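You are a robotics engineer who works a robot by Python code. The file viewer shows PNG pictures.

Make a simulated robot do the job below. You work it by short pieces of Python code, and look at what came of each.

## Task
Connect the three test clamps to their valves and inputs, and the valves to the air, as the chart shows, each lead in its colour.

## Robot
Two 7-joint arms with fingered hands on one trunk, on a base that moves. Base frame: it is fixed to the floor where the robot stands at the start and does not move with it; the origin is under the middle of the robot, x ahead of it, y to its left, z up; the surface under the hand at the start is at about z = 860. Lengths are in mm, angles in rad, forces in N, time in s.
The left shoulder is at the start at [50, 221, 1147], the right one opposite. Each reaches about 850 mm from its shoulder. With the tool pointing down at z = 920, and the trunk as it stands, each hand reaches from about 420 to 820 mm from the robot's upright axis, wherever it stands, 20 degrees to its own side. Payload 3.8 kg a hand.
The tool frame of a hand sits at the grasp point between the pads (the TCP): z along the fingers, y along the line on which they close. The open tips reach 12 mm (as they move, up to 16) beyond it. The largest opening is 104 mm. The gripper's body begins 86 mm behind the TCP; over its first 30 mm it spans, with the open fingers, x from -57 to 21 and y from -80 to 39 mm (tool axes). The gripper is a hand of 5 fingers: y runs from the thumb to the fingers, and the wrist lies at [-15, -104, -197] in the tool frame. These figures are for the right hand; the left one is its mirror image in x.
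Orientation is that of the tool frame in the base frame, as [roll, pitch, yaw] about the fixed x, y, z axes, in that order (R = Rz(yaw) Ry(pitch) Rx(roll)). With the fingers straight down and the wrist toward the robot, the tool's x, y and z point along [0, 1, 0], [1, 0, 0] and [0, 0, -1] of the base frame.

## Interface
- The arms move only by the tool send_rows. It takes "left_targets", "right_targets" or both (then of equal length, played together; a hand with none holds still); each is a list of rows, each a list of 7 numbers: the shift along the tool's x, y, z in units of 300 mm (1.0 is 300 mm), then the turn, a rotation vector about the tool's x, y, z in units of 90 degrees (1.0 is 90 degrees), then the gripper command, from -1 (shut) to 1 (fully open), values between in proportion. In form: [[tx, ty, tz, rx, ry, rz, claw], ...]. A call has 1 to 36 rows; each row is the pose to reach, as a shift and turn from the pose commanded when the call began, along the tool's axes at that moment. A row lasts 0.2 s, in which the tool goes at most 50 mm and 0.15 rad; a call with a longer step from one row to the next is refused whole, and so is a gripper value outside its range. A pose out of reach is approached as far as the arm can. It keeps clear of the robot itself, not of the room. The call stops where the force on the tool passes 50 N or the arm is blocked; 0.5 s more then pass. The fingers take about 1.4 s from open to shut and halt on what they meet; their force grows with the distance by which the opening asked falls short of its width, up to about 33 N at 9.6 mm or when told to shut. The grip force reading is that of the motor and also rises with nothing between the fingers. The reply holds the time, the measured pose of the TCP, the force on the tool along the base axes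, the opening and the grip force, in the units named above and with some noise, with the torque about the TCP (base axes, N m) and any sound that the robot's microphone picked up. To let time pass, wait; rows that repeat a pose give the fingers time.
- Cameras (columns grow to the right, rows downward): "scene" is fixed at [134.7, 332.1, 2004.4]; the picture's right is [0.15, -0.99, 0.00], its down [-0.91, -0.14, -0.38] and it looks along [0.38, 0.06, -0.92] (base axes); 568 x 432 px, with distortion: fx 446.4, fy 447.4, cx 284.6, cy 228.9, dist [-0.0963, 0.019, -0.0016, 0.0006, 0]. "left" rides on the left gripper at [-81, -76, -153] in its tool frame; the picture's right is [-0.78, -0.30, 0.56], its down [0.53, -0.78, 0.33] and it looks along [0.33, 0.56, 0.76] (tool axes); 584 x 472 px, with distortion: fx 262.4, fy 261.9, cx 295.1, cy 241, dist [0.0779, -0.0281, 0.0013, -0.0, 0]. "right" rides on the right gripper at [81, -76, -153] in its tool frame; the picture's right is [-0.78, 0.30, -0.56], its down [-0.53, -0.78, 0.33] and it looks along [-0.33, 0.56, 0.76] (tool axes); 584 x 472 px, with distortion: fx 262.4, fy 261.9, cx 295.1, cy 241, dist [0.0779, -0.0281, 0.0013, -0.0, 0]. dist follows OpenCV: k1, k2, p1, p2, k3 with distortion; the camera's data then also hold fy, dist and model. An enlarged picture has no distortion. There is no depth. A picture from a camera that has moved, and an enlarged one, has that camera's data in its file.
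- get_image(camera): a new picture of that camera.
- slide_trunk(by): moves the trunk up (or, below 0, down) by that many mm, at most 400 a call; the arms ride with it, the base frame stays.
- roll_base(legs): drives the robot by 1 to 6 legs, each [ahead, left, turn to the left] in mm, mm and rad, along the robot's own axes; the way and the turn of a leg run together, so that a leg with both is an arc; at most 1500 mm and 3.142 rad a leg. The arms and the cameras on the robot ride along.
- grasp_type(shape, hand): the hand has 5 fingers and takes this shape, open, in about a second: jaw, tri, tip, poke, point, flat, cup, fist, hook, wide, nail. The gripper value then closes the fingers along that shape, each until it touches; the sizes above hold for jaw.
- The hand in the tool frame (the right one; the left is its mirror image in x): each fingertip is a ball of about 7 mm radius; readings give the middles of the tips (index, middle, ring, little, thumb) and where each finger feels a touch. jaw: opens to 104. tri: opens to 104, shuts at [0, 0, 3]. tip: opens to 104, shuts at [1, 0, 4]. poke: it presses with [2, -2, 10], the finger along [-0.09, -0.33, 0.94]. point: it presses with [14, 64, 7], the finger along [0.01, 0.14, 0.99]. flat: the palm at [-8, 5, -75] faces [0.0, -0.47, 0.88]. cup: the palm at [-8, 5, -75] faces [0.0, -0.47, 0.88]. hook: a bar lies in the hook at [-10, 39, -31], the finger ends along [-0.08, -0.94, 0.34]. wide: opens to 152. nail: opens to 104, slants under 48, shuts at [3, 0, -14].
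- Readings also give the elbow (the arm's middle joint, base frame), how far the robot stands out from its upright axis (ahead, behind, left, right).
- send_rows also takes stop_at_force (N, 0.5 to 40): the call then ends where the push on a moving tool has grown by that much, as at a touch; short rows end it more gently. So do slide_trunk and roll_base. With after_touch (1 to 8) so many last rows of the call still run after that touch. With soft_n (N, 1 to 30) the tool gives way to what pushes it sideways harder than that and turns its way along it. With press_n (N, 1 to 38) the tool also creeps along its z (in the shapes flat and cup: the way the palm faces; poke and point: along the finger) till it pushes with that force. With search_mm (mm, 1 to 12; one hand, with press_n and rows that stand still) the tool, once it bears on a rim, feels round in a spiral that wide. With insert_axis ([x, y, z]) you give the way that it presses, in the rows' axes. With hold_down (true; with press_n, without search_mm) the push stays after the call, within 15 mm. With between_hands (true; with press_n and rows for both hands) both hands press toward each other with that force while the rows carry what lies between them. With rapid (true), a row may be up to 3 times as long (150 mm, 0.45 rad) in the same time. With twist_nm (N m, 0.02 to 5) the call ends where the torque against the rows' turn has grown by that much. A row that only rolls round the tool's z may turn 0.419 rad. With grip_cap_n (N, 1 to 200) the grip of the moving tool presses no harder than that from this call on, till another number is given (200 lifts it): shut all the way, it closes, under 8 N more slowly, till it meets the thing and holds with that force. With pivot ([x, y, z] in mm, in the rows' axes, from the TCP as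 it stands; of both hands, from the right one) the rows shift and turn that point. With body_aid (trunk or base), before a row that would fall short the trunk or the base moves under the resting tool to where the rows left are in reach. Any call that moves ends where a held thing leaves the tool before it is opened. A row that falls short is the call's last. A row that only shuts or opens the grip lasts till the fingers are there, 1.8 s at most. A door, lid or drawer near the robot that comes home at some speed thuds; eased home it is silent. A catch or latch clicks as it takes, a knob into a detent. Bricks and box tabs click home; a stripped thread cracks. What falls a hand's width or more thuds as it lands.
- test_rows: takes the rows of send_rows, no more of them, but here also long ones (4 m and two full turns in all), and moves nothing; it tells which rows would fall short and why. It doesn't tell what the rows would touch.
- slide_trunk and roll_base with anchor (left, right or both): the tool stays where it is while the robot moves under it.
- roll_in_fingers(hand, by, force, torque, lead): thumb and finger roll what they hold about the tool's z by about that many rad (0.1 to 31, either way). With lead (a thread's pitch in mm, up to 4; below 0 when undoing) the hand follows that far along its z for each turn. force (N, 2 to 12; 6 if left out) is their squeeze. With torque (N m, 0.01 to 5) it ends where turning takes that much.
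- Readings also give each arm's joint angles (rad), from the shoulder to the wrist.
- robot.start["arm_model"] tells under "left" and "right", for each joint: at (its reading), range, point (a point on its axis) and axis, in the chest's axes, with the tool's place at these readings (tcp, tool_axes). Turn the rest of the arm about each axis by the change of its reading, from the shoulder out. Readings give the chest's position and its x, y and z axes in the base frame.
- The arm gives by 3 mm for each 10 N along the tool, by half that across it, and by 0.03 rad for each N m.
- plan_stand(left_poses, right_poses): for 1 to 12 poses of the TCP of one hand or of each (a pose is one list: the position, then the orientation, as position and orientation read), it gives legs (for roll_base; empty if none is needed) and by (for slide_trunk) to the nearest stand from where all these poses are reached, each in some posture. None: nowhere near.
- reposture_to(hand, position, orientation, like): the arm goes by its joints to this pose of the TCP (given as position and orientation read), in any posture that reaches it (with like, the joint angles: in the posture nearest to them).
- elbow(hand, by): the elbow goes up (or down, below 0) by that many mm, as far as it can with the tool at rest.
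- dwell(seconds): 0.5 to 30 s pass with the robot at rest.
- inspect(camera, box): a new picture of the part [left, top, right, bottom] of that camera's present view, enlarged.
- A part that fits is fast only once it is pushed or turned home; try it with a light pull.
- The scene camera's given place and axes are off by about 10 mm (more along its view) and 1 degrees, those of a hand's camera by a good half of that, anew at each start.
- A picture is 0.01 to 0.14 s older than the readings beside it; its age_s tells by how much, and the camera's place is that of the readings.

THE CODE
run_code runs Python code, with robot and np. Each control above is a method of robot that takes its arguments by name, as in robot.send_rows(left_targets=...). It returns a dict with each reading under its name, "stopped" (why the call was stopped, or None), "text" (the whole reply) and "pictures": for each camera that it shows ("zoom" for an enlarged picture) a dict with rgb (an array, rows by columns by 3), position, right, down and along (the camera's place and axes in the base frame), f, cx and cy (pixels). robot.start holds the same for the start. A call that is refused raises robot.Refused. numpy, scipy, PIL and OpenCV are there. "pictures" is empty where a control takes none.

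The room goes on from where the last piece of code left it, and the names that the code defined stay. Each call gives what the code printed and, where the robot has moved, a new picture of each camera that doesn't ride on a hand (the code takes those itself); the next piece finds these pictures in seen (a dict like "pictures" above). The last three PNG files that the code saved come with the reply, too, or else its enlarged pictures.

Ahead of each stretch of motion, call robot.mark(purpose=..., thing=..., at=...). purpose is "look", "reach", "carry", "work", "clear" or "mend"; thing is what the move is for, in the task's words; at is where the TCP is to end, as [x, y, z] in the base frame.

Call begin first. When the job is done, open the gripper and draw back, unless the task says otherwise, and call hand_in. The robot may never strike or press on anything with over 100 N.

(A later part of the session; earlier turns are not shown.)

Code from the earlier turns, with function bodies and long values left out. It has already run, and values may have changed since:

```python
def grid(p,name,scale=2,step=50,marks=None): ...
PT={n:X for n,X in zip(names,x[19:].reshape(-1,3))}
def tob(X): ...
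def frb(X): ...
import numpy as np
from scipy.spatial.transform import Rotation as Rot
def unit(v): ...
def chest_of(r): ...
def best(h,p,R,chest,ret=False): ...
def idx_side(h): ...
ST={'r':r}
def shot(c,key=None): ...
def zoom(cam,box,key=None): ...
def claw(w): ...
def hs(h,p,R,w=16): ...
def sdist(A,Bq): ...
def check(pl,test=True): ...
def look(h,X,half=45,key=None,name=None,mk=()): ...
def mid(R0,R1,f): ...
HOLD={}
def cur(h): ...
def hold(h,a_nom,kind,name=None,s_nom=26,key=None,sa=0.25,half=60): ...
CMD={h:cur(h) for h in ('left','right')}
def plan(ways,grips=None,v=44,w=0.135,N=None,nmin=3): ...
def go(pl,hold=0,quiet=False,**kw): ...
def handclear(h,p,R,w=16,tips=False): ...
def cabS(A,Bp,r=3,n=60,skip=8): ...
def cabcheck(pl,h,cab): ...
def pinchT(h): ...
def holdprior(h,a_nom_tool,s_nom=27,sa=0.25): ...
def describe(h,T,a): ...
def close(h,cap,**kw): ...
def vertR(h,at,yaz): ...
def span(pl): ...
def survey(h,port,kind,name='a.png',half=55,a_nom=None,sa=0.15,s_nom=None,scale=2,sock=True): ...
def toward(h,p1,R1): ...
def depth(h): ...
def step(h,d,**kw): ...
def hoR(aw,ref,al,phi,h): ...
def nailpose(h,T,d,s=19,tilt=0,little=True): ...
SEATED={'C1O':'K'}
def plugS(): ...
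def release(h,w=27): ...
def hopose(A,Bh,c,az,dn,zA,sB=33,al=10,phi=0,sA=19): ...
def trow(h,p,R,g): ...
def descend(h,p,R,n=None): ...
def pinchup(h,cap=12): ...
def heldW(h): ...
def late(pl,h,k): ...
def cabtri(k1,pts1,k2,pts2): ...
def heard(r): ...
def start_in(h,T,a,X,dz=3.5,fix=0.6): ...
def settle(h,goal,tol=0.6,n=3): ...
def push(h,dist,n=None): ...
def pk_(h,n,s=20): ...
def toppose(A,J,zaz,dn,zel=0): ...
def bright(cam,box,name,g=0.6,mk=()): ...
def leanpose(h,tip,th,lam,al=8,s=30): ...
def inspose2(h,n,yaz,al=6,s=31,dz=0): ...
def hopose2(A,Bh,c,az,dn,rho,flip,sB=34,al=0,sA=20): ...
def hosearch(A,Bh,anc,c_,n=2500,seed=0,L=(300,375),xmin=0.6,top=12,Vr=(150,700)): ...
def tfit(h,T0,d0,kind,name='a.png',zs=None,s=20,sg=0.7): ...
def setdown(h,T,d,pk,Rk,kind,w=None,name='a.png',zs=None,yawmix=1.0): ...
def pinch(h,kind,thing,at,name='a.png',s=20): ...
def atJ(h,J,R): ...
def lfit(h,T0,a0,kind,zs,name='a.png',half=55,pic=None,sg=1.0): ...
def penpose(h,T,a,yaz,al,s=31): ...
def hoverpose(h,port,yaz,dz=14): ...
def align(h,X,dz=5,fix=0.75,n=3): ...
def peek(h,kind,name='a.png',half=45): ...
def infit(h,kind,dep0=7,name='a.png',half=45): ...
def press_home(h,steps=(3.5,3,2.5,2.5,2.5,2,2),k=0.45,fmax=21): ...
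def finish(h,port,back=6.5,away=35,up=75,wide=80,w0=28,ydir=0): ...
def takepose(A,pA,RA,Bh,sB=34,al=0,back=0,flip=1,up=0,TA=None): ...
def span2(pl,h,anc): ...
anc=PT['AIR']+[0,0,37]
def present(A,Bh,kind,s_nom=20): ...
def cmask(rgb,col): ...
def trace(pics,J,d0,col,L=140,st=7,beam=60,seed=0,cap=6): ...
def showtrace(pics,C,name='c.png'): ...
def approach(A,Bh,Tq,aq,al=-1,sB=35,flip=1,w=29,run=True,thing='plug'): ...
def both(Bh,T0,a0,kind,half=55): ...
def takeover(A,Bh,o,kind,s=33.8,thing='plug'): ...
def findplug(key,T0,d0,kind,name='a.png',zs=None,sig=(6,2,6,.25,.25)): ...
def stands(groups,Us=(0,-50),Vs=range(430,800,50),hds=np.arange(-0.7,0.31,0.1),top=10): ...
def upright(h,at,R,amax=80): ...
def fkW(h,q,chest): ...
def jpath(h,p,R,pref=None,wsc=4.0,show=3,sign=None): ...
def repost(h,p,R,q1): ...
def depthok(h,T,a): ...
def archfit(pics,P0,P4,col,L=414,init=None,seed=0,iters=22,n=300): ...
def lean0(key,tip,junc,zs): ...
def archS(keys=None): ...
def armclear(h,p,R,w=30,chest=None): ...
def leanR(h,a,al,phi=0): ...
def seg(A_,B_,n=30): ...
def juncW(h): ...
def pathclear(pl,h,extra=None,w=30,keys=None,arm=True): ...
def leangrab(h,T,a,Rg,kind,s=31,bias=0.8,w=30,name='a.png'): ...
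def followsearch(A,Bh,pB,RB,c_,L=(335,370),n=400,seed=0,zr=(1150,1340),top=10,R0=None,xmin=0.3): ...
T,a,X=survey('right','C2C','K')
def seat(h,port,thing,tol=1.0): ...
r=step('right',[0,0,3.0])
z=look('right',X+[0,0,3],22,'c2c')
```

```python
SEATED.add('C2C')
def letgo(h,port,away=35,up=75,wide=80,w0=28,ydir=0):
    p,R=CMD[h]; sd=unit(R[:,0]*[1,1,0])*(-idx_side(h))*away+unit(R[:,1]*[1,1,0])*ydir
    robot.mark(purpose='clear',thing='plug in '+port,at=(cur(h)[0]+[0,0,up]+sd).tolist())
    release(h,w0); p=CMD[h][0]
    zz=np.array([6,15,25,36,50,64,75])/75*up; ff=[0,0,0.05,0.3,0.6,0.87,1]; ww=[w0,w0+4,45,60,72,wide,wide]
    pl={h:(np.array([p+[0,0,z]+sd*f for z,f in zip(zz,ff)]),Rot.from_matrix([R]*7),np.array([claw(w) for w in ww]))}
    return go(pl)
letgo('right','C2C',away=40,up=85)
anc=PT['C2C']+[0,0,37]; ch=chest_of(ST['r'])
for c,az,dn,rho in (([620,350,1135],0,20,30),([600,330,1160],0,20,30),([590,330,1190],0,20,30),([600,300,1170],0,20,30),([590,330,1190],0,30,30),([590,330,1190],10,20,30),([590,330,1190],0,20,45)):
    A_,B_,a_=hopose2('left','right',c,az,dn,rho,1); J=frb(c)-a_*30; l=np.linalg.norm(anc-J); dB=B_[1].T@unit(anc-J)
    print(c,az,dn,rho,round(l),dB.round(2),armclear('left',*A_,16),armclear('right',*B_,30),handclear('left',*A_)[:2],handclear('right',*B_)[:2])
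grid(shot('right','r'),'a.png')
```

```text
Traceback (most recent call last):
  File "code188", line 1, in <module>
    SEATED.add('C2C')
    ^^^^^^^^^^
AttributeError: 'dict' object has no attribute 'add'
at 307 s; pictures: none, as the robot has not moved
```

```python
print(SEATED)
SEATED['C2C']=True
def letgo(h,port,away=35,up=75,wide=80,w0=28,ydir=0):
    p,R=CMD[h]; sd=unit(R[:,0]*[1,1,0])*(-idx_side(h))*away+unit(R[:,1]*[1,1,0])*ydir
    robot.mark(purpose='clear',thing='plug in '+port,at=(cur(h)[0]+[0,0,up]+sd).tolist())
    release(h,w0); p=CMD[h][0]
    zz=np.array([6,15,25,36,50,64,75])/75*up; ff=[0,0,0.05,0.3,0.6,0.87,1]; ww=[w0,w0+4,45,60,72,wide,wide]
    pl={h:(np.array([p+[0,0,z]+sd*f for z,f in zip(zz,ff)]),Rot.from_matrix([R]*7),np.array([claw(w) for w in ww]))}
    return go(pl)
letgo('right','C2C',away=40,up=85)
grid(shot('right','r'),'a.png')
anc=PT['C2C']+[0,0,37]; ch=chest_of(ST['r'])
for c,az,dn,rho in (([620,350,1135],0,20,30),([600,330,1160],0,20,30),([590,330,1190],0,20,30),([600,300,1170],0,20,30),([590,330,1190],0,30,30),([590,330,1190],10,20,30),([590,330,1190],0,20,45)):
    A_,B_,a_=hopose2('left','right',c,az,dn,rho,1); J=frb(c)-a_*30; l=np.linalg.norm(anc-J); dB=B_[1].T@unit(anc-J)
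    print(c,az,dn,rho,round(l),dB.round(2),armclear('left',*A_,16),armclear('right',*B_,30),handclear('left',*A_)[:2],handclear('right',*B_)[:2])
```

```text
{'C1O': 'K', '2B': 'K', 'AIR': 'R', 'P': 'R'}
t 309.2 None [] right [328.5 257.1 941.5] F [-1.0, 0.7, 0.7] w 30.1 g 0.0 tips [7.7, 20.4, 4.6] [0.6, -22.1, 2.7] touch []
["right joints allow a turn about the tool's z of: [3.665, -2.618]"]
err [ 0.5 -1.5 -0.1] 0.007 t 311.2 None [] right [ 360.5  234.8 1029.5] F [0.2, 0.1, -0.6] w 78.3 g 0.1 tips [9.9, 46.6, 4.2] [-0.1, -48.5, 2.5] touch []
[620, 350, 1135] 0 20 30 336 [ 0.6 -0.6 -0.6] (0.96, 92, 190) (0.79, 76, 181) (99.0, 'table') (99.0, 'table')
[600, 330, 1160] 0 20 30 331 [ 0.6 -0.6 -0.5] (1.04, 90, 175) (0.72, 102, 207) (99.0, 'table') (99.0, 'table')
[590, 330, 1190] 0 20 30 344 [ 0.7 -0.6 -0.4] (1.05, 103, 181) (0.7, 115, 219) (99.0, 'table') (99.0, 'table')
[600, 300, 1170] 0 20 30 333 [ 0.7 -0.5 -0.5] (0.97, 103, 152) (0.76, 124, 234) (99.0, 'table') (99.0, 'table')
[590, 330, 1190] 0 30 30 349 [ 0.7 -0.7 -0.2] (0.98, 102, 181) (0.78, 133, 224) (99.0, 'table') (99.0, 'table')
[590, 330, 1190] 10 20 30 343 [ 0.8 -0.5 -0.4] (0.9, 98, 150) (0.82, 130, 239) (99.0, 'table') (99.0, 'table')
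[590, 330, 1190] 0 20 45 344 [ 0.5 -0.8 -0.4] (0.88, 113, 182) (0.64, 89, 206) (99.0, 'table') (99.0, 'table')
at 311 s; pictures: scene, a.png
```

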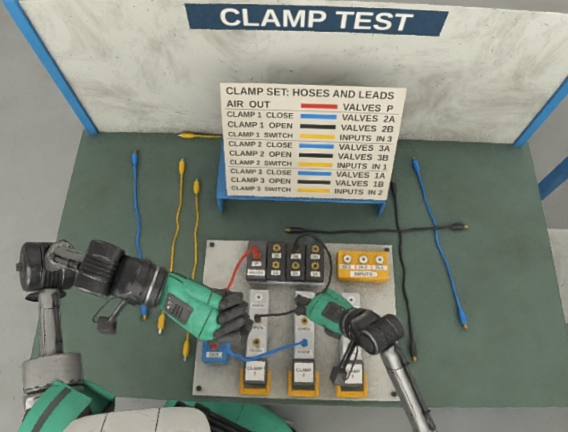

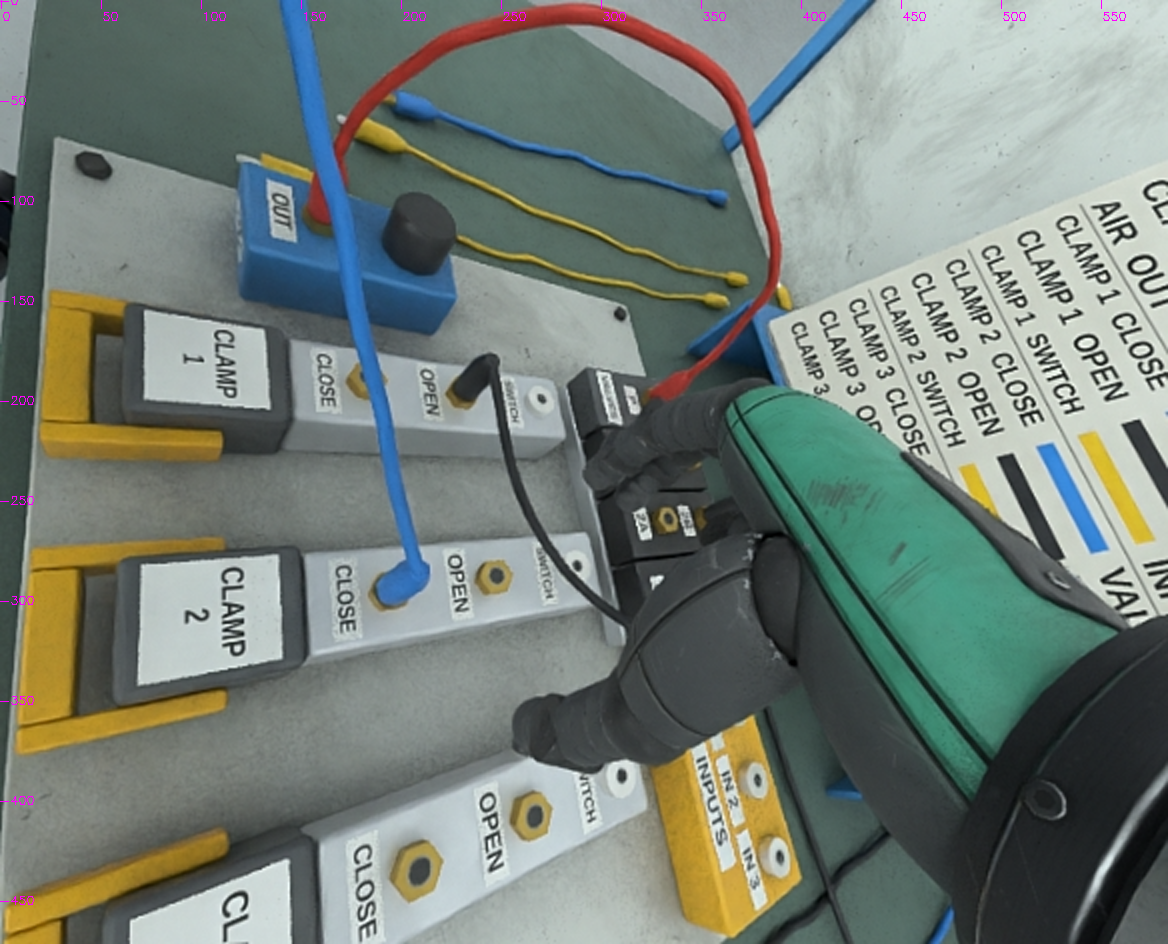

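```python
SEATED['C2C']='B'
A_,B_,a_=hopose2('left','right',[600,330,1185],5,20,28,1); pA,RA=A_
pS,RS=takepose('left',pA,RA,'right',back=55,up=48); pS=pS+RS@[0,-25,0]
print(tob(pA),tob(pS),tob(RS[:,2]*100),tob(RS[:,1]*100),tob(RS[:,0]*100),best('right',pS,RS,ch))
pR,RR=cur('right'); pL,RL=cur('left')
pl=plan({'right':[(frb([420,190,1130]),mid(RR,RS,0.35)),(frb([490,230,1230]),mid(RR,RS,0.8)),(pS,RS)],
         'left':[(atJ('left',[450,380,1275],mid(RL,RA,0.5))[0],mid(RL,RA,0.5)),(pA,RA)]},{'right':claw(40)},v=42)
late(pl,'left',2)
check(pl); print(span2(pl,'left',anc))
def cabclear(pl,A,Bh,anc,w=40):
    Tt,at=HOLD[A]; out=[]
    for pa,Ra,pb,Rb in zip(pl[A][0],pl[A][1].as_matrix(),pl[Bh][0],pl[Bh][1].as_matrix()):
        C=seg(anc,pa+Ra@(Tt-at*50)); out.append((round(sdist(hs(Bh,pb,Rb,w),np.c_[C,np.full(30,3)])),round(sdist(hs(Bh,pb,Rb,w),hs(A,pa,Ra,16)))))
    print(out)
cabclear(pl,'left','right',anc)
```

```text
[ 600.8  317.  1177.7] [ 543.2  277.3 1235. ] [ 95.1  11.6 -28.7] [ 3.  88.8 45.8] [-30.8  44.4 -84.1] 0.7426664506072411
left N 13 clear 0 (99.0, 'table', [-2.0, 15.0, -14.0]) track (0.13, 0.52, 54) [1.2, 0.66, -0.75, 1.49, 2.19, -0.52, -0.61]
right N 13 clear 0 (99.0, 'table', [8.5, 44.8021978021978, 3.0]) track (0.17, 0.55, 54) [1.27, 0.68, -0.69, 1.77, 1.71, -0.62, -1.33]
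arm-arm 12 58
every row is in reach
left fingertips at the last pose, as now bent (base frame): [[559.0, 394.0, 1193.0], [563.0, 441.0, 1197.0], [579.0, 452.0, 1194.0], [588.0, 459.0, 1191.0], [549.0, 405.0, 1173.0]]
right fingertips at the last pose, as now bent (base frame): [[502.0, 388.0, 1249.0], [508.0, 381.0, 1264.0], [462.0, 313.0, 1270.0], [462.0, 305.0, 1280.0], [512.0, 300.0, 1213.0]]
[377, 377, 376, 372, 368, 364, 361, 360, 356, 351, 347, 345, 344]
[(49, 197), (71, 202), (96, 209), (111, 198), (115, 178), (112, 157), (106, 136), (100, 120), (90, 106), (76, 89), (55, 67), (46, 59), (46, 58)]
at 312 s; pictures: scene
```

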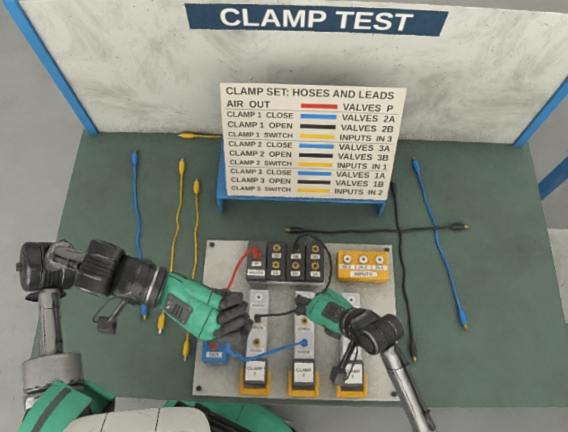

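```python
robot.mark(purpose='carry',thing='blue lead, second plug (to the right hand)',at=pA.tolist())
go(pl,hold=1)
Tq,aq=present('left','right','K')
grid(shot('right','r'),'c.png')
```

```text
Traceback (most recent call last):
  File "code191", line 2, in <module>
    go(pl,hold=1)
    ~~^^^^^^^^^^^
  File "code53", line 25, in go
    r=upd(robot.send_rows(**{h+'_targets':torows(h,pl[h][0][sl],pl[h][1][sl],pl[h][2][sl]) for h in pl},**kw))
          ~~~~~~~~~~~~~~~^^^^^^^^^^^^^^^^^^^^^^^^^^^^^^^^^^^^^^^^^^^^^^^^^^^^^^^^^^^^^^^^^^^^^^^^^^^^^^^^^^^^
Refused: row 6 steps farther than a row can; nothing moved
at 312 s; pictures: scene
```

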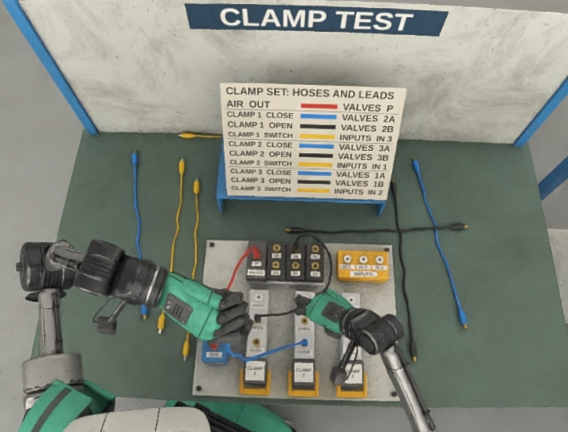

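```python
def maxstep(pl):
    o={}
    for h,(P,Rs,g) in pl.items():
        PP=np.r_[CMD[h][0][None],P]; RR=Rot.concatenate([Rot.from_matrix([CMD[h][1]]),Rs]); o[h]=(round(float(np.linalg.norm(np.diff(PP,axis=0),axis=1).max())),round(float((RR[:-1].inv()*RR[1:]).magnitude().max()),3))
    return o
def planL(ways,grips=None,lates=None,v=42,w=0.135):
    N=None
    while True:
        pl=plan(ways,grips,v=v,w=w,N=N)
        for h,k in (lates or {}).items(): late(pl,h,k)
        m=maxstep(pl)
        if all(x[0]<=47 and x[1]<=0.143 for x in m.values()): return pl
        N=len(pl[list(pl)[0]][0])+1
pl=planL({'right':[(frb([420,190,1130]),mid(RR,RS,0.35)),(frb([490,230,1230]),mid(RR,RS,0.8)),(pS,RS)],
         'left':[(atJ('left',[450,380,1275],mid(RL,RA,0.5))[0],mid(RL,RA,0.5)),(pA,RA)]},{'right':claw(40)},{'left':1})
print(maxstep(pl),span2(pl,'left',anc)); cabclear(pl,'left','right',anc)
robot.mark(purpose='carry',thing='blue lead, second plug (to the right hand)',at=pA.tolist())
go(pl,hold=1)
Tq,aq=present('left','right','K')
grid(shot('right','r'),'c.png')
```

```text
{'right': (28, 0.092), 'left': (32, 0.14)} [377, 376, 374, 371, 368, 365, 362, 361, 360, 358, 354, 351, 348, 346, 345, 344]
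[(47, 197), (63, 201), (84, 209), (97, 201), (105, 189), (108, 175), (107, 160), (104, 146), (102, 132), (97, 122), (91, 111), (82, 99), (69, 84), (54, 68), (47, 60), (46, 58)]
["left joints allow a turn about the tool's z of: [1.222, -0.175]", "right joints allow a turn about the tool's z of: [0.175, -4.363]"]
err [ 0.2 -1.5 -0.7] 0.008 t 315.9 None [] right [ 541.8  279.5 1235.8] F [-0.2, 0.3, 0.4] w 40.7 g 0.0 tips [9.0, 26.9, 3.7] [-0.1, -28.3, 3.2] touch []
err [1.3 0.4 2.6] 0.003 t 315.9 None [] left [ 599.4  316.5 1176.4] F [0.1, 0.2, -1.2] w 9.6 g 12.4 tips [-4.5, 11.2, -14.4] [-3.5, -13.5, -15.0] touch [[-3.4, 6.7, -14.6], [-3.1, -8.9, -14.8]]
score 50 left tip(tool) [ 15.6   1.5 -16. ] alpha -96.5 ay 4.4 s 19.8 off [0.  1.1 0.9] tip(bench) [ 615.9  331.4 1178. ] tilt 76.8
both: score 61 [ 1.6 -0.8  0.1] [ 94.6  24.5 -21.3]
right tip(tool) [49.2 21.2 93.2] alpha 0.2 ay 8.3 s 92.1 off [48.8  8.6 -1.4] tip(bench) [ 617.5  330.6 1178.1] tilt 77.7
at 316 s; pictures: scene, a.png, b.png, c.png
```

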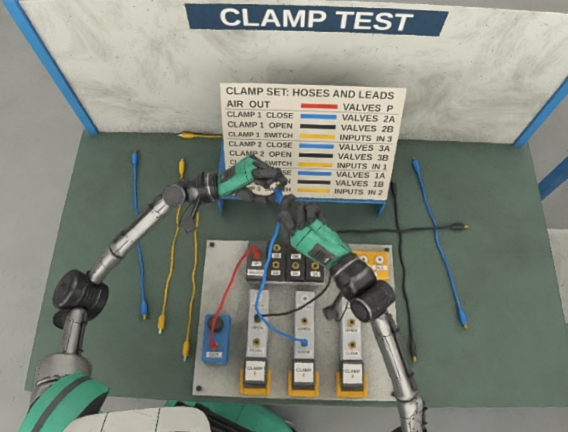

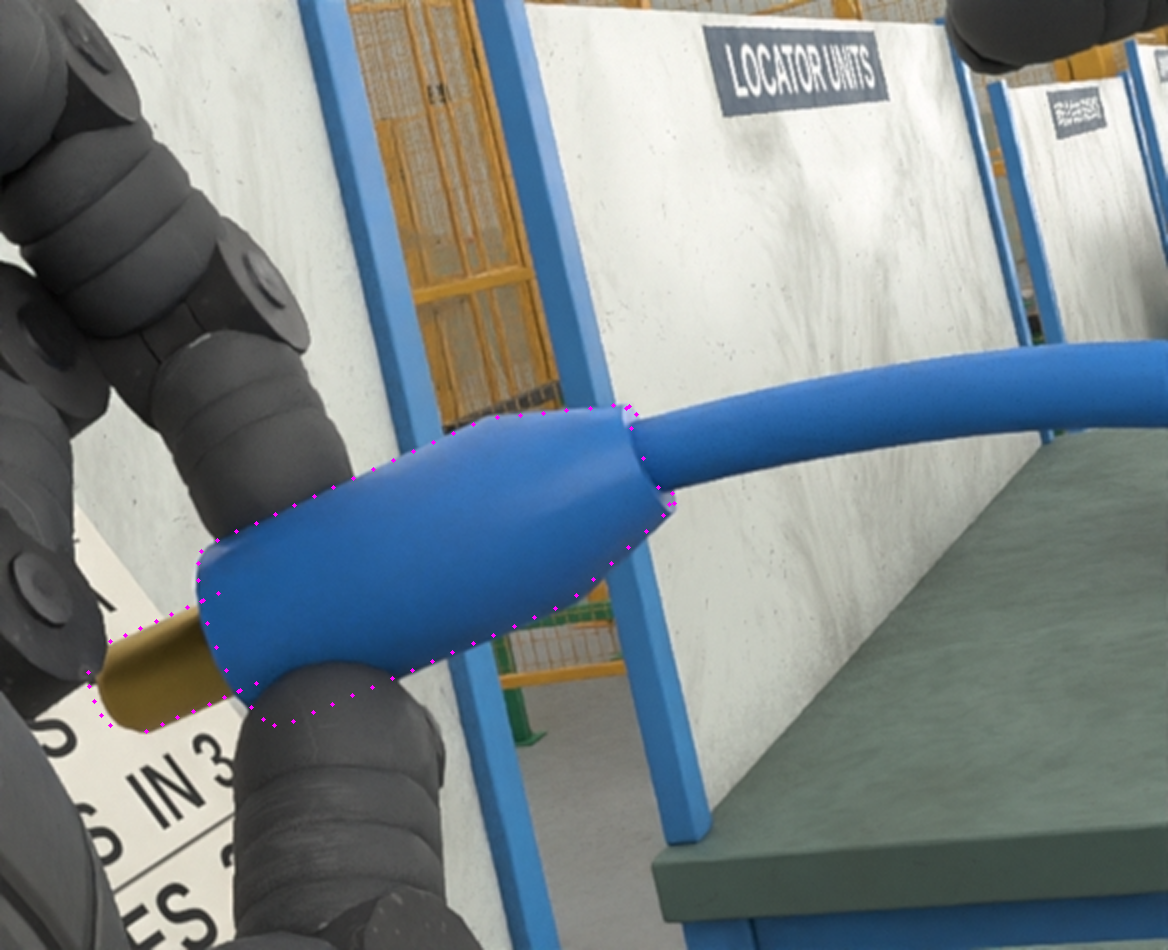

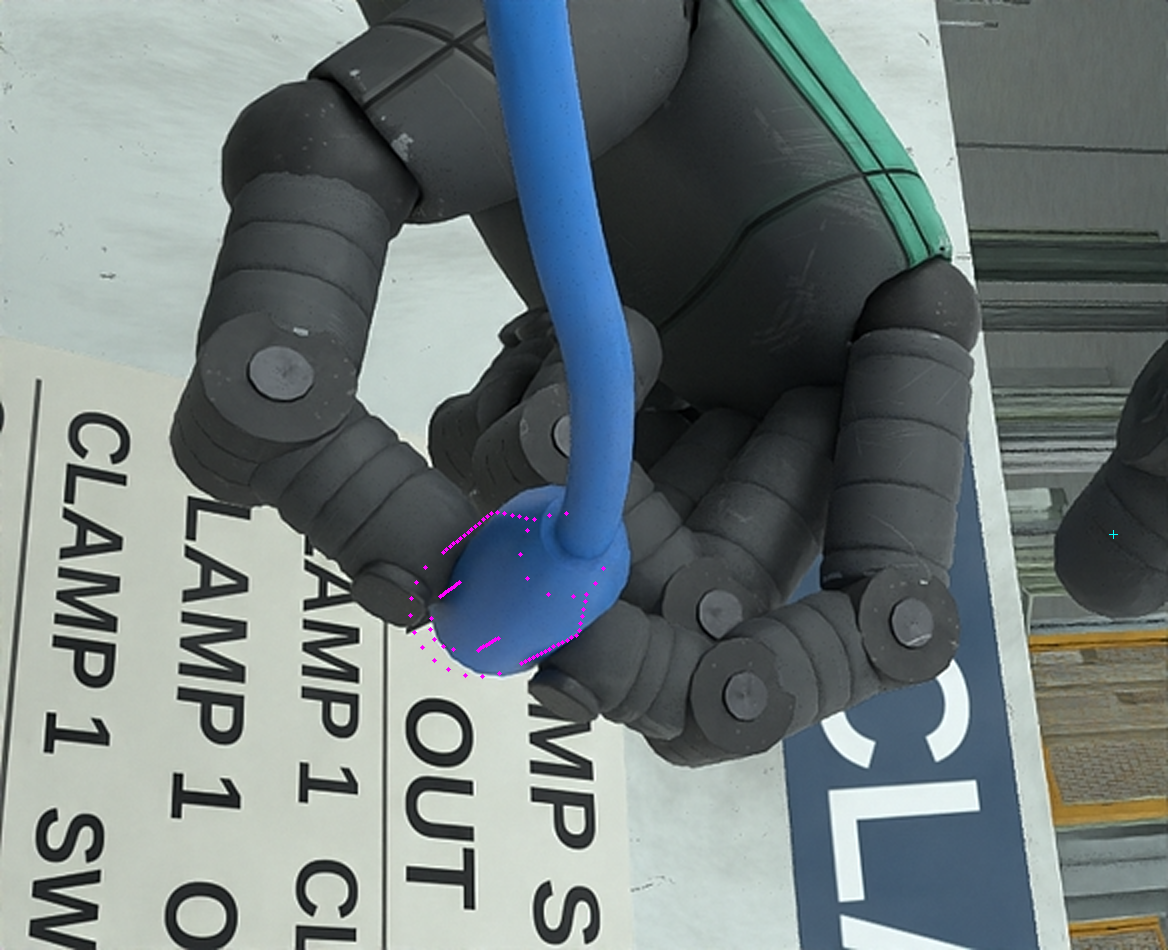

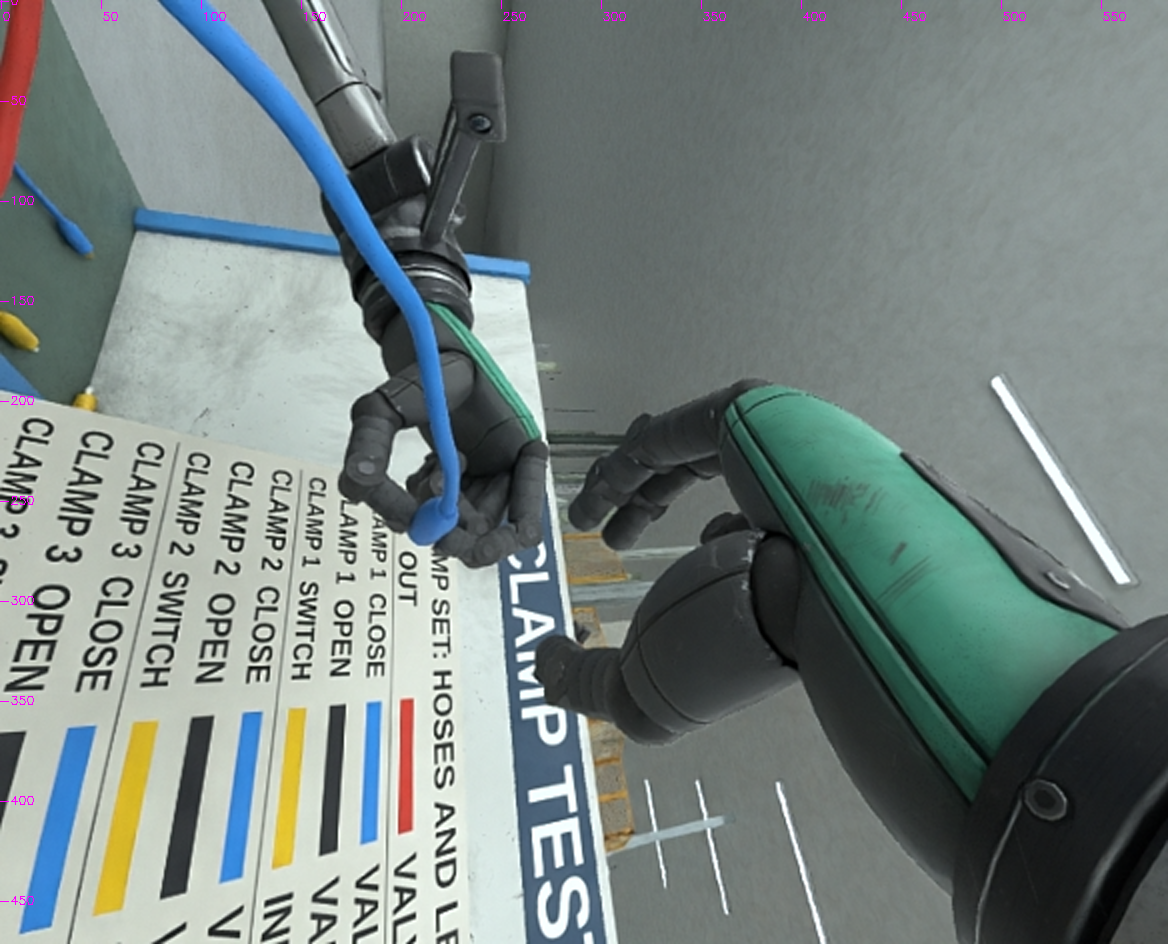

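```python
pl=approach('left','right',Tq,aq,thing='blue lead, second plug')
o=both('right',Tq,aq,'K')
```

```text
right N 8 clear 0 (99.0, 'table', [8.5, 26.017857142857146, 3.0]) track (0.07, 0.75, 51) [1.2, 0.52, -0.73, 1.6, 1.97, -0.6, -1.75]
arm-arm 7 8
every row is in reach
right fingertips at the last pose, as now bent (base frame): [[533.0, 417.0, 1192.0], [539.0, 410.0, 1207.0], [499.0, 353.0, 1217.0], [498.0, 345.0, 1228.0], [547.0, 367.0, 1173.0]]
["right joints allow a turn about the tool's z of: [3.491, -4.538]"]
err [-1.5 -0.2  0.9] 0.001 t 318.1 None [] right [ 582.2  322.5 1185.1] F [0.8, -0.2, -0.4] w 29.9 g 0.1 tips [9.3, 20.6, 3.5] [0.8, -21.9, 3.4] touch []
t 318.1 None [] left [ 599.5  316.6 1176.4] F [0.6, -0.1, -0.9] w 9.6 g 11.6 tips [-4.5, 11.2, -14.4] [-3.5, -13.5, -15.0] touch [[-4.6, 7.2, -14.6], [-3.0, -8.9, -15.5]]
score 39 right tip(tool) [-1.2  1.2 36.1] alpha -2.4 ay -4.0 s 32.3 off [-0.3  3.8  0.3] tip(bench) [ 617.4  329.8 1177.7] tilt 76.6
score 33 right tip(tool) [-2.2  2.2 35.9] alpha -2.3 ay -4.0 s 32.1 off [-1.4  4.8  0.3] tip(bench) [ 617.4  330.2 1179.1] tilt 76.5
at 318 s; pictures: scene, a.png, b.png
```

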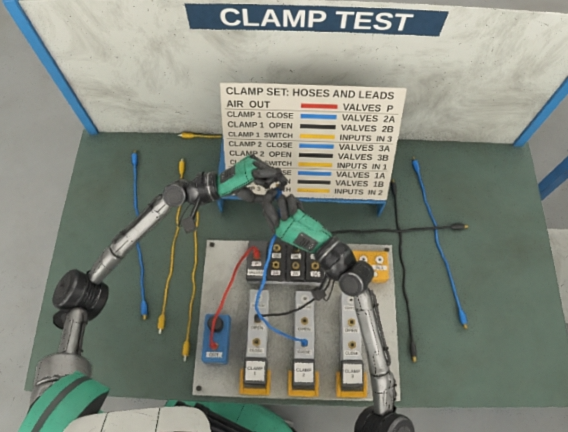

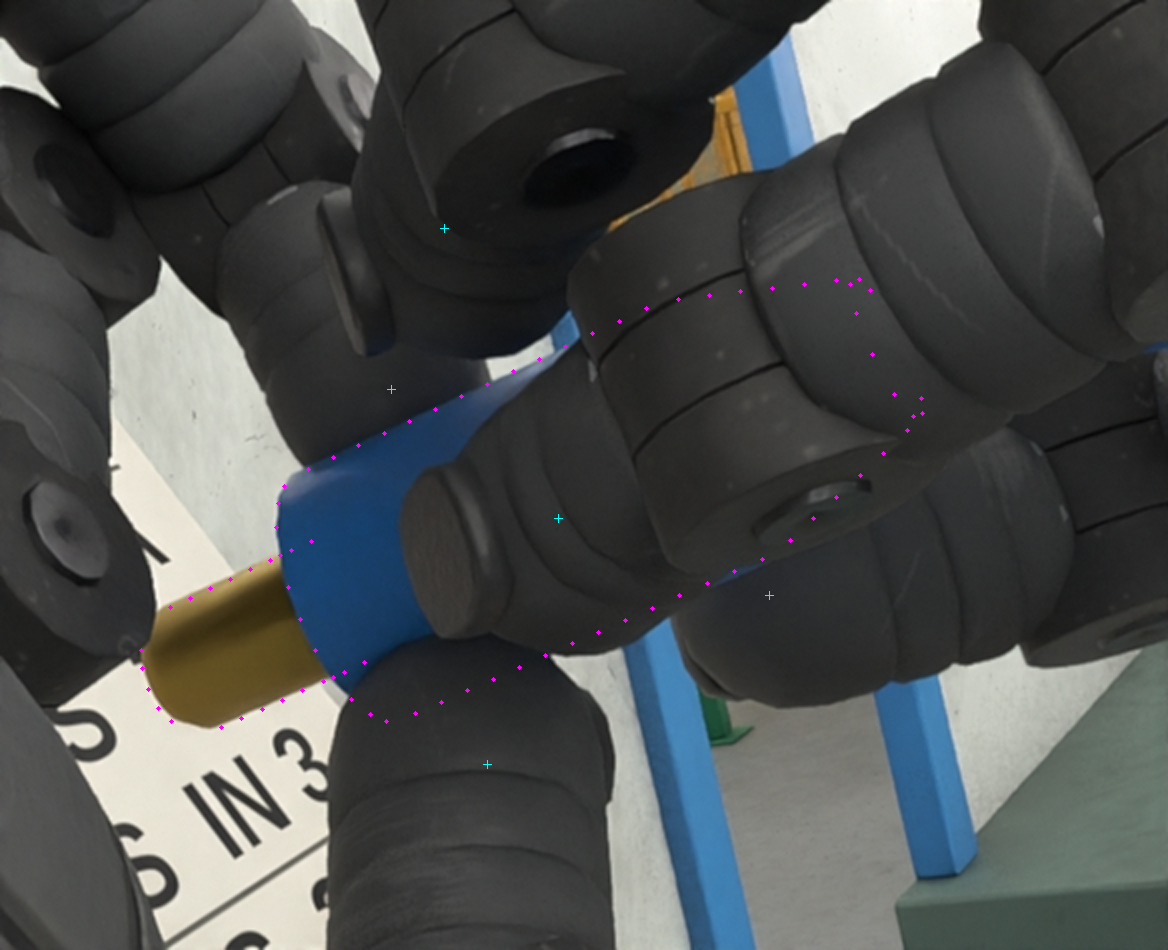

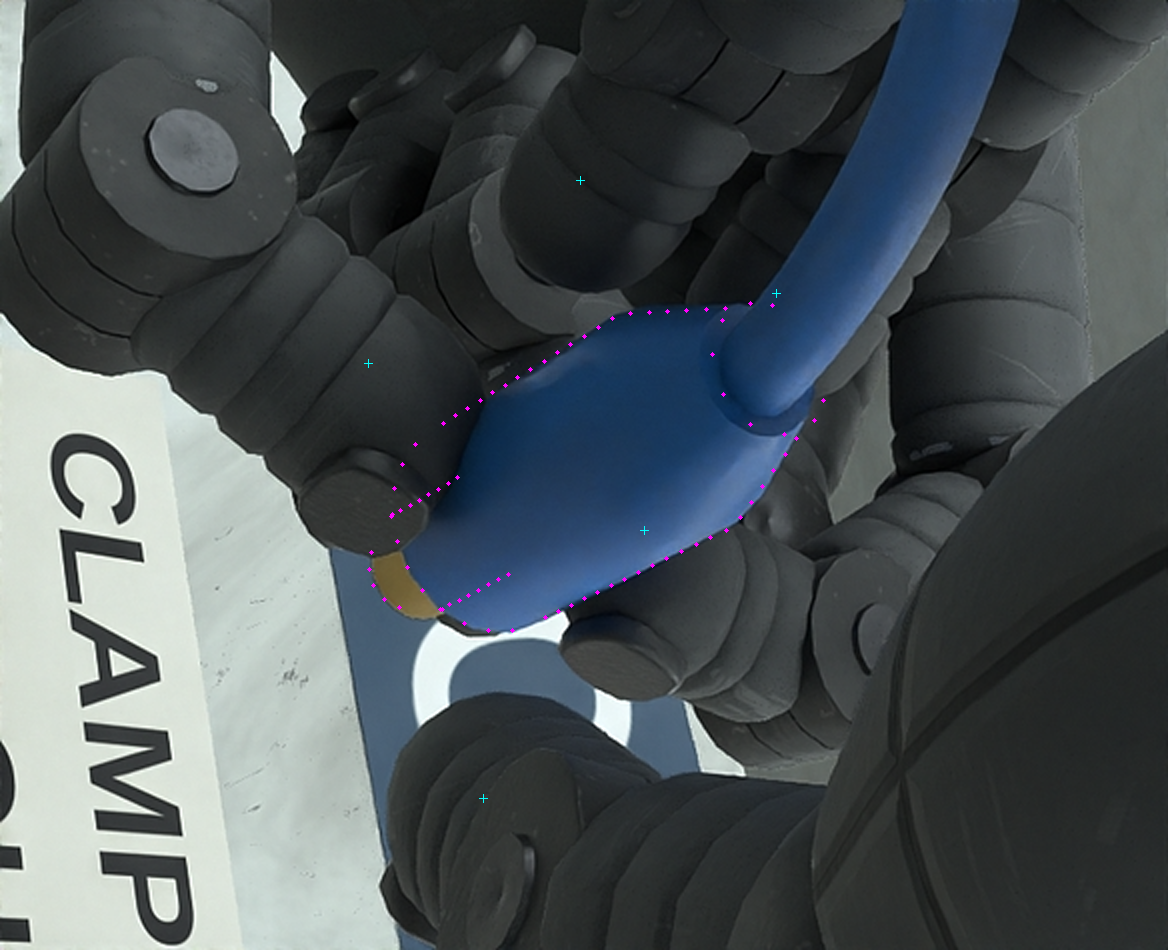

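```python
ok=takeover('left','right',o,'K',thing='blue lead, second plug'); print(ok)
hold('right',HOLD['right'][1],'K','a.png',s_nom=33)
grid(shot('left','l'),'b.png')
```

```text
corr [-0.8  3.2 -1.3]
["right joints allow a turn about the tool's z of: [3.491, -4.712]"]
err [-0.4 -1.   0.9] 0.002 t 318.7 None [] right [ 580.5  322.4 1188.3] F [-0.3, -0.2, 0.3] w 29.9 g 0.1 tips [9.3, 20.6, 3.5] [0.8, -21.9, 3.4] touch []
   moved [-2.3  2.9  2.5]
t 320.6 None [] right [ 580.   323.7 1189.6] F [0.3, -0.7, 0.5] w 9.1 g 12.9 tips [9.6, 11.9, 4.3] [-1.0, -11.4, 2.9] touch [[6.6, 8.4, 3.8], [-4.4, 5.0, 6.9], [2.3, -7.2, 3.2]]
t 320.6 None [] left [ 599.3  316.5 1176.2] F [-0.2, -0.9, -0.4] w 9.5 g 12.2 tips [-4.5, 11.2, -14.4] [-3.5, -13.5, -15.0] touch [[-4.1, 6.5, -13.9], [-3.3, -9.0, -14.8]]
t 322.2 None [] left [ 599.5  316.6 1176.5] F [-0.2, -0.2, -0.1] w 30.7 g 0.1 tips [-3.0, 21.8, -13.8] [-2.6, -22.8, -15.0] touch []
t 322.2 None [] right [ 579.8  323.9 1189.4] F [0.2, -0.2, -0.6] w 8.8 g 12.7 tips [9.6, 11.9, 4.3] [-1.0, -11.4, 2.9] touch [[6.7, 7.9, 2.7], [-4.2, 5.0, 5.1], [1.6, -6.6, 2.6]]
right tip(tool) [-1.1 -2.9 38.6] alpha -2.5 ay -4.0 s 35.4 off [0.8 0.5 0.1] tip(bench) [ 617.4  330.  1178.4] tilt 76.6
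True
score 29 right tip(tool) [ 0.2 -1.8 37.8] alpha -1.7 ay -4.1 s 34.4 off [1.5 1.6 0.2] tip(bench) [ 616.1  331.2 1178.1] tilt 75.8
at 322 s; pictures: scene, a.png, b.png
```

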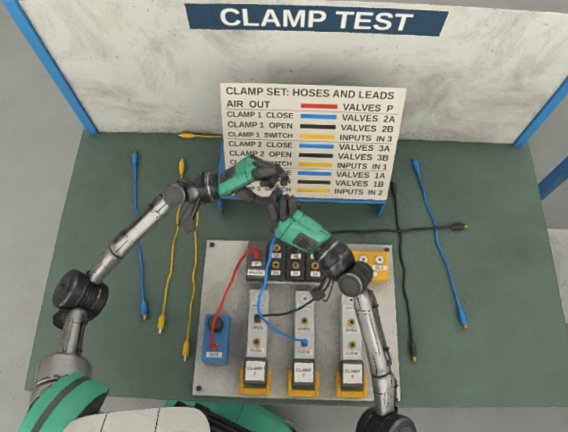

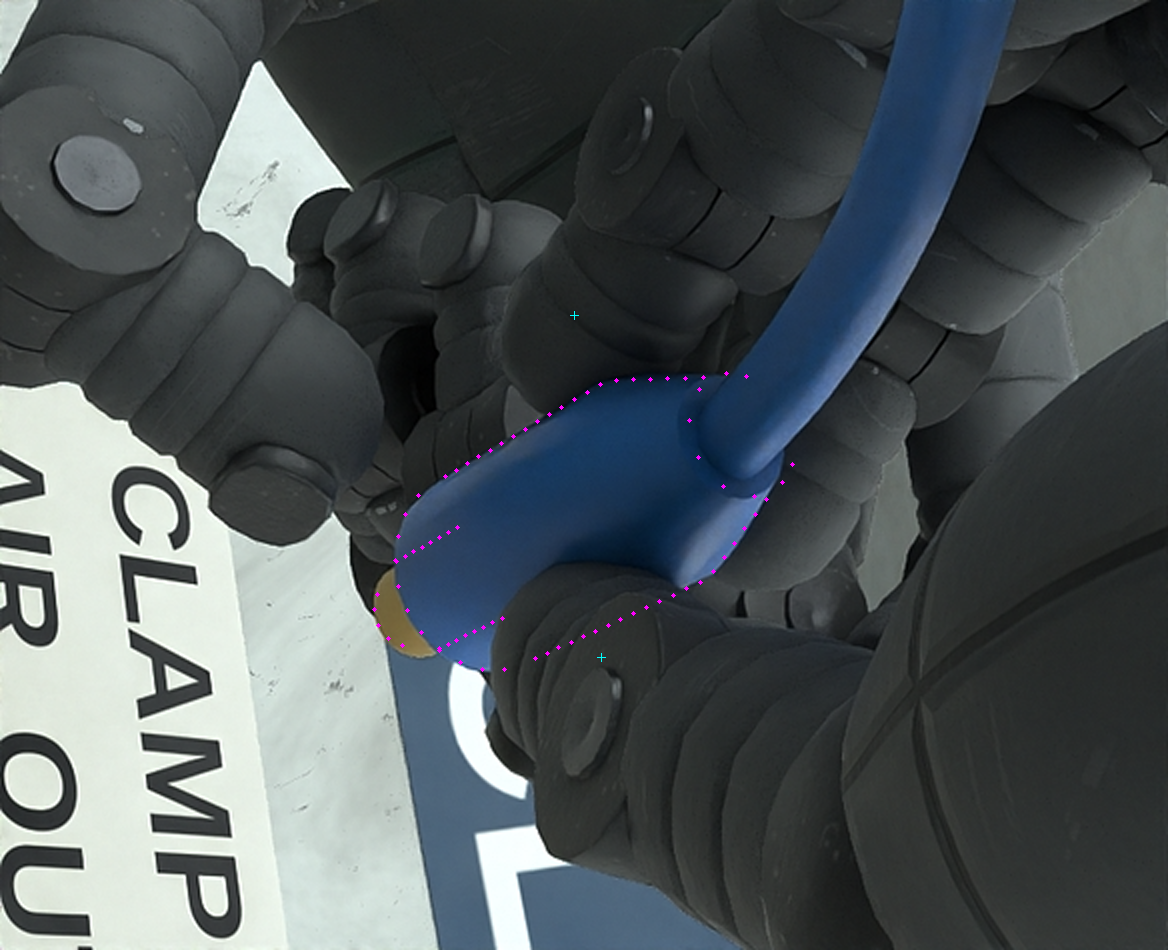

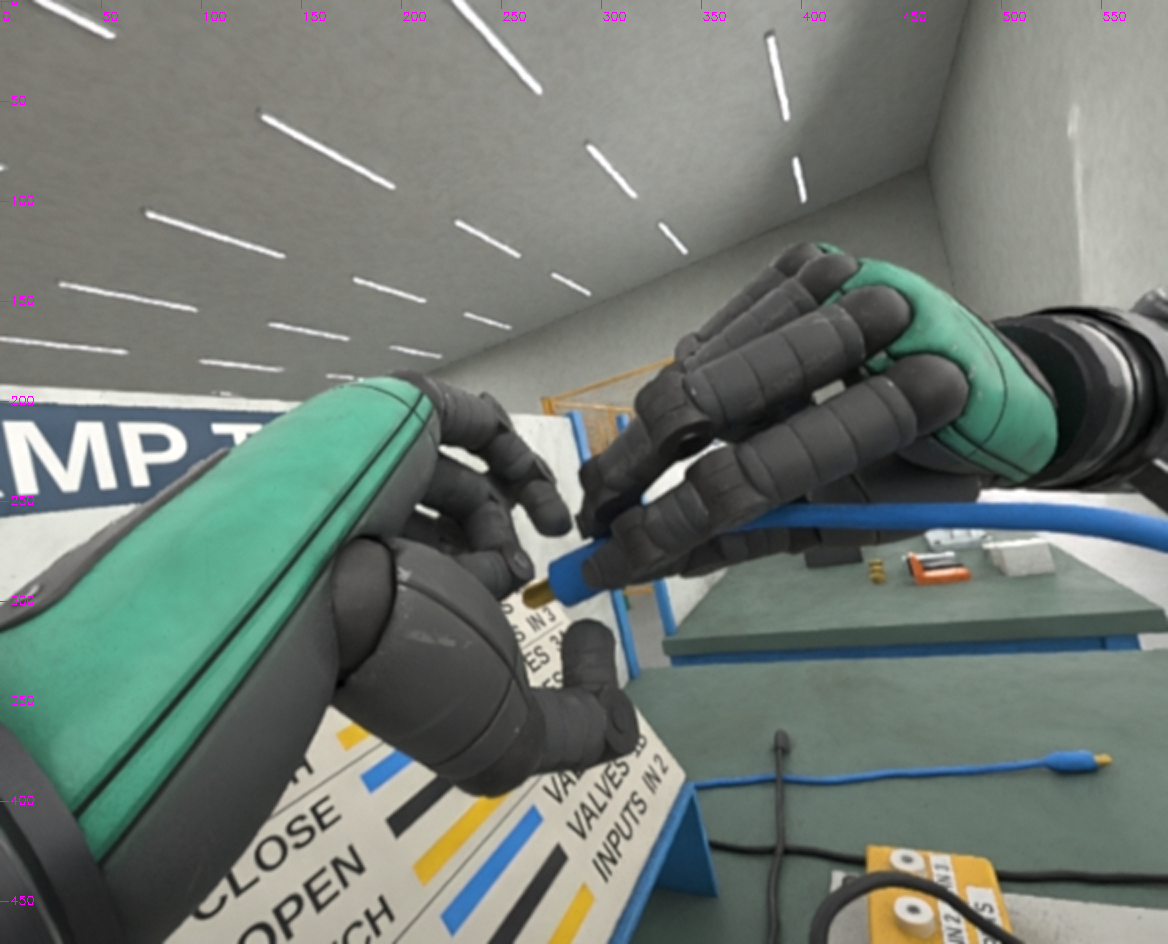

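```python
def cdist(C,h,p,R,w=16): return round(sdist(hs(h,p,R,w),np.c_[C,np.full(len(C),3)]))
pR,RR=CMD['right']; pL,RL=CMD['left']; aw=heldW('right')[1]
for y in (10,20,30,40,50,60,70):
    p,R=hoverpose('right','3A',y); print(y,armclear('right',p,R),np.round(best('right',p,R,ch,True)[1],1))
print(np.round(ST['r']['right_joint angles'],2),np.round(ST['r']['left_joint angles'],2))
s=zoom('scene',[190,215,400,375],'sz'); grid(s,'a.png')
grid(shot('left','l'),'b.png')
```

```text
10 (0.86, 105, 231) [ 1.4  0.7 -1.1  1.7  1.1 -1.1  0.4]
20 (0.93, 118, 244) [ 1.5  0.7 -1.3  1.6  1.4 -1.   0.1]
30 (1.02, 113, 254) [ 1.6  0.7 -1.4  1.5  1.6 -1.  -0.2]
40 (0.99, 109, 259) [ 1.6  0.7 -1.4  1.4  1.8 -1.  -0.4]
50 (0.9, 105, 261) [ 1.6  0.6 -1.4  1.3  2.  -1.1 -0.7]
60 (0.78, 102, 260) [ 1.7  0.5 -1.4  1.1  2.1 -1.2 -0.9]
70 (0.62, 101, 256) [ 1.7  0.5 -1.4  1.   2.1 -1.4 -1.1]
[ 1.2  0.5 -0.7  1.6  1.9 -0.6 -1.7] [ 1.2  0.6 -0.7  1.5  2.1 -0.6 -0.6]
at 322 s; pictures: a.png, b.png
```

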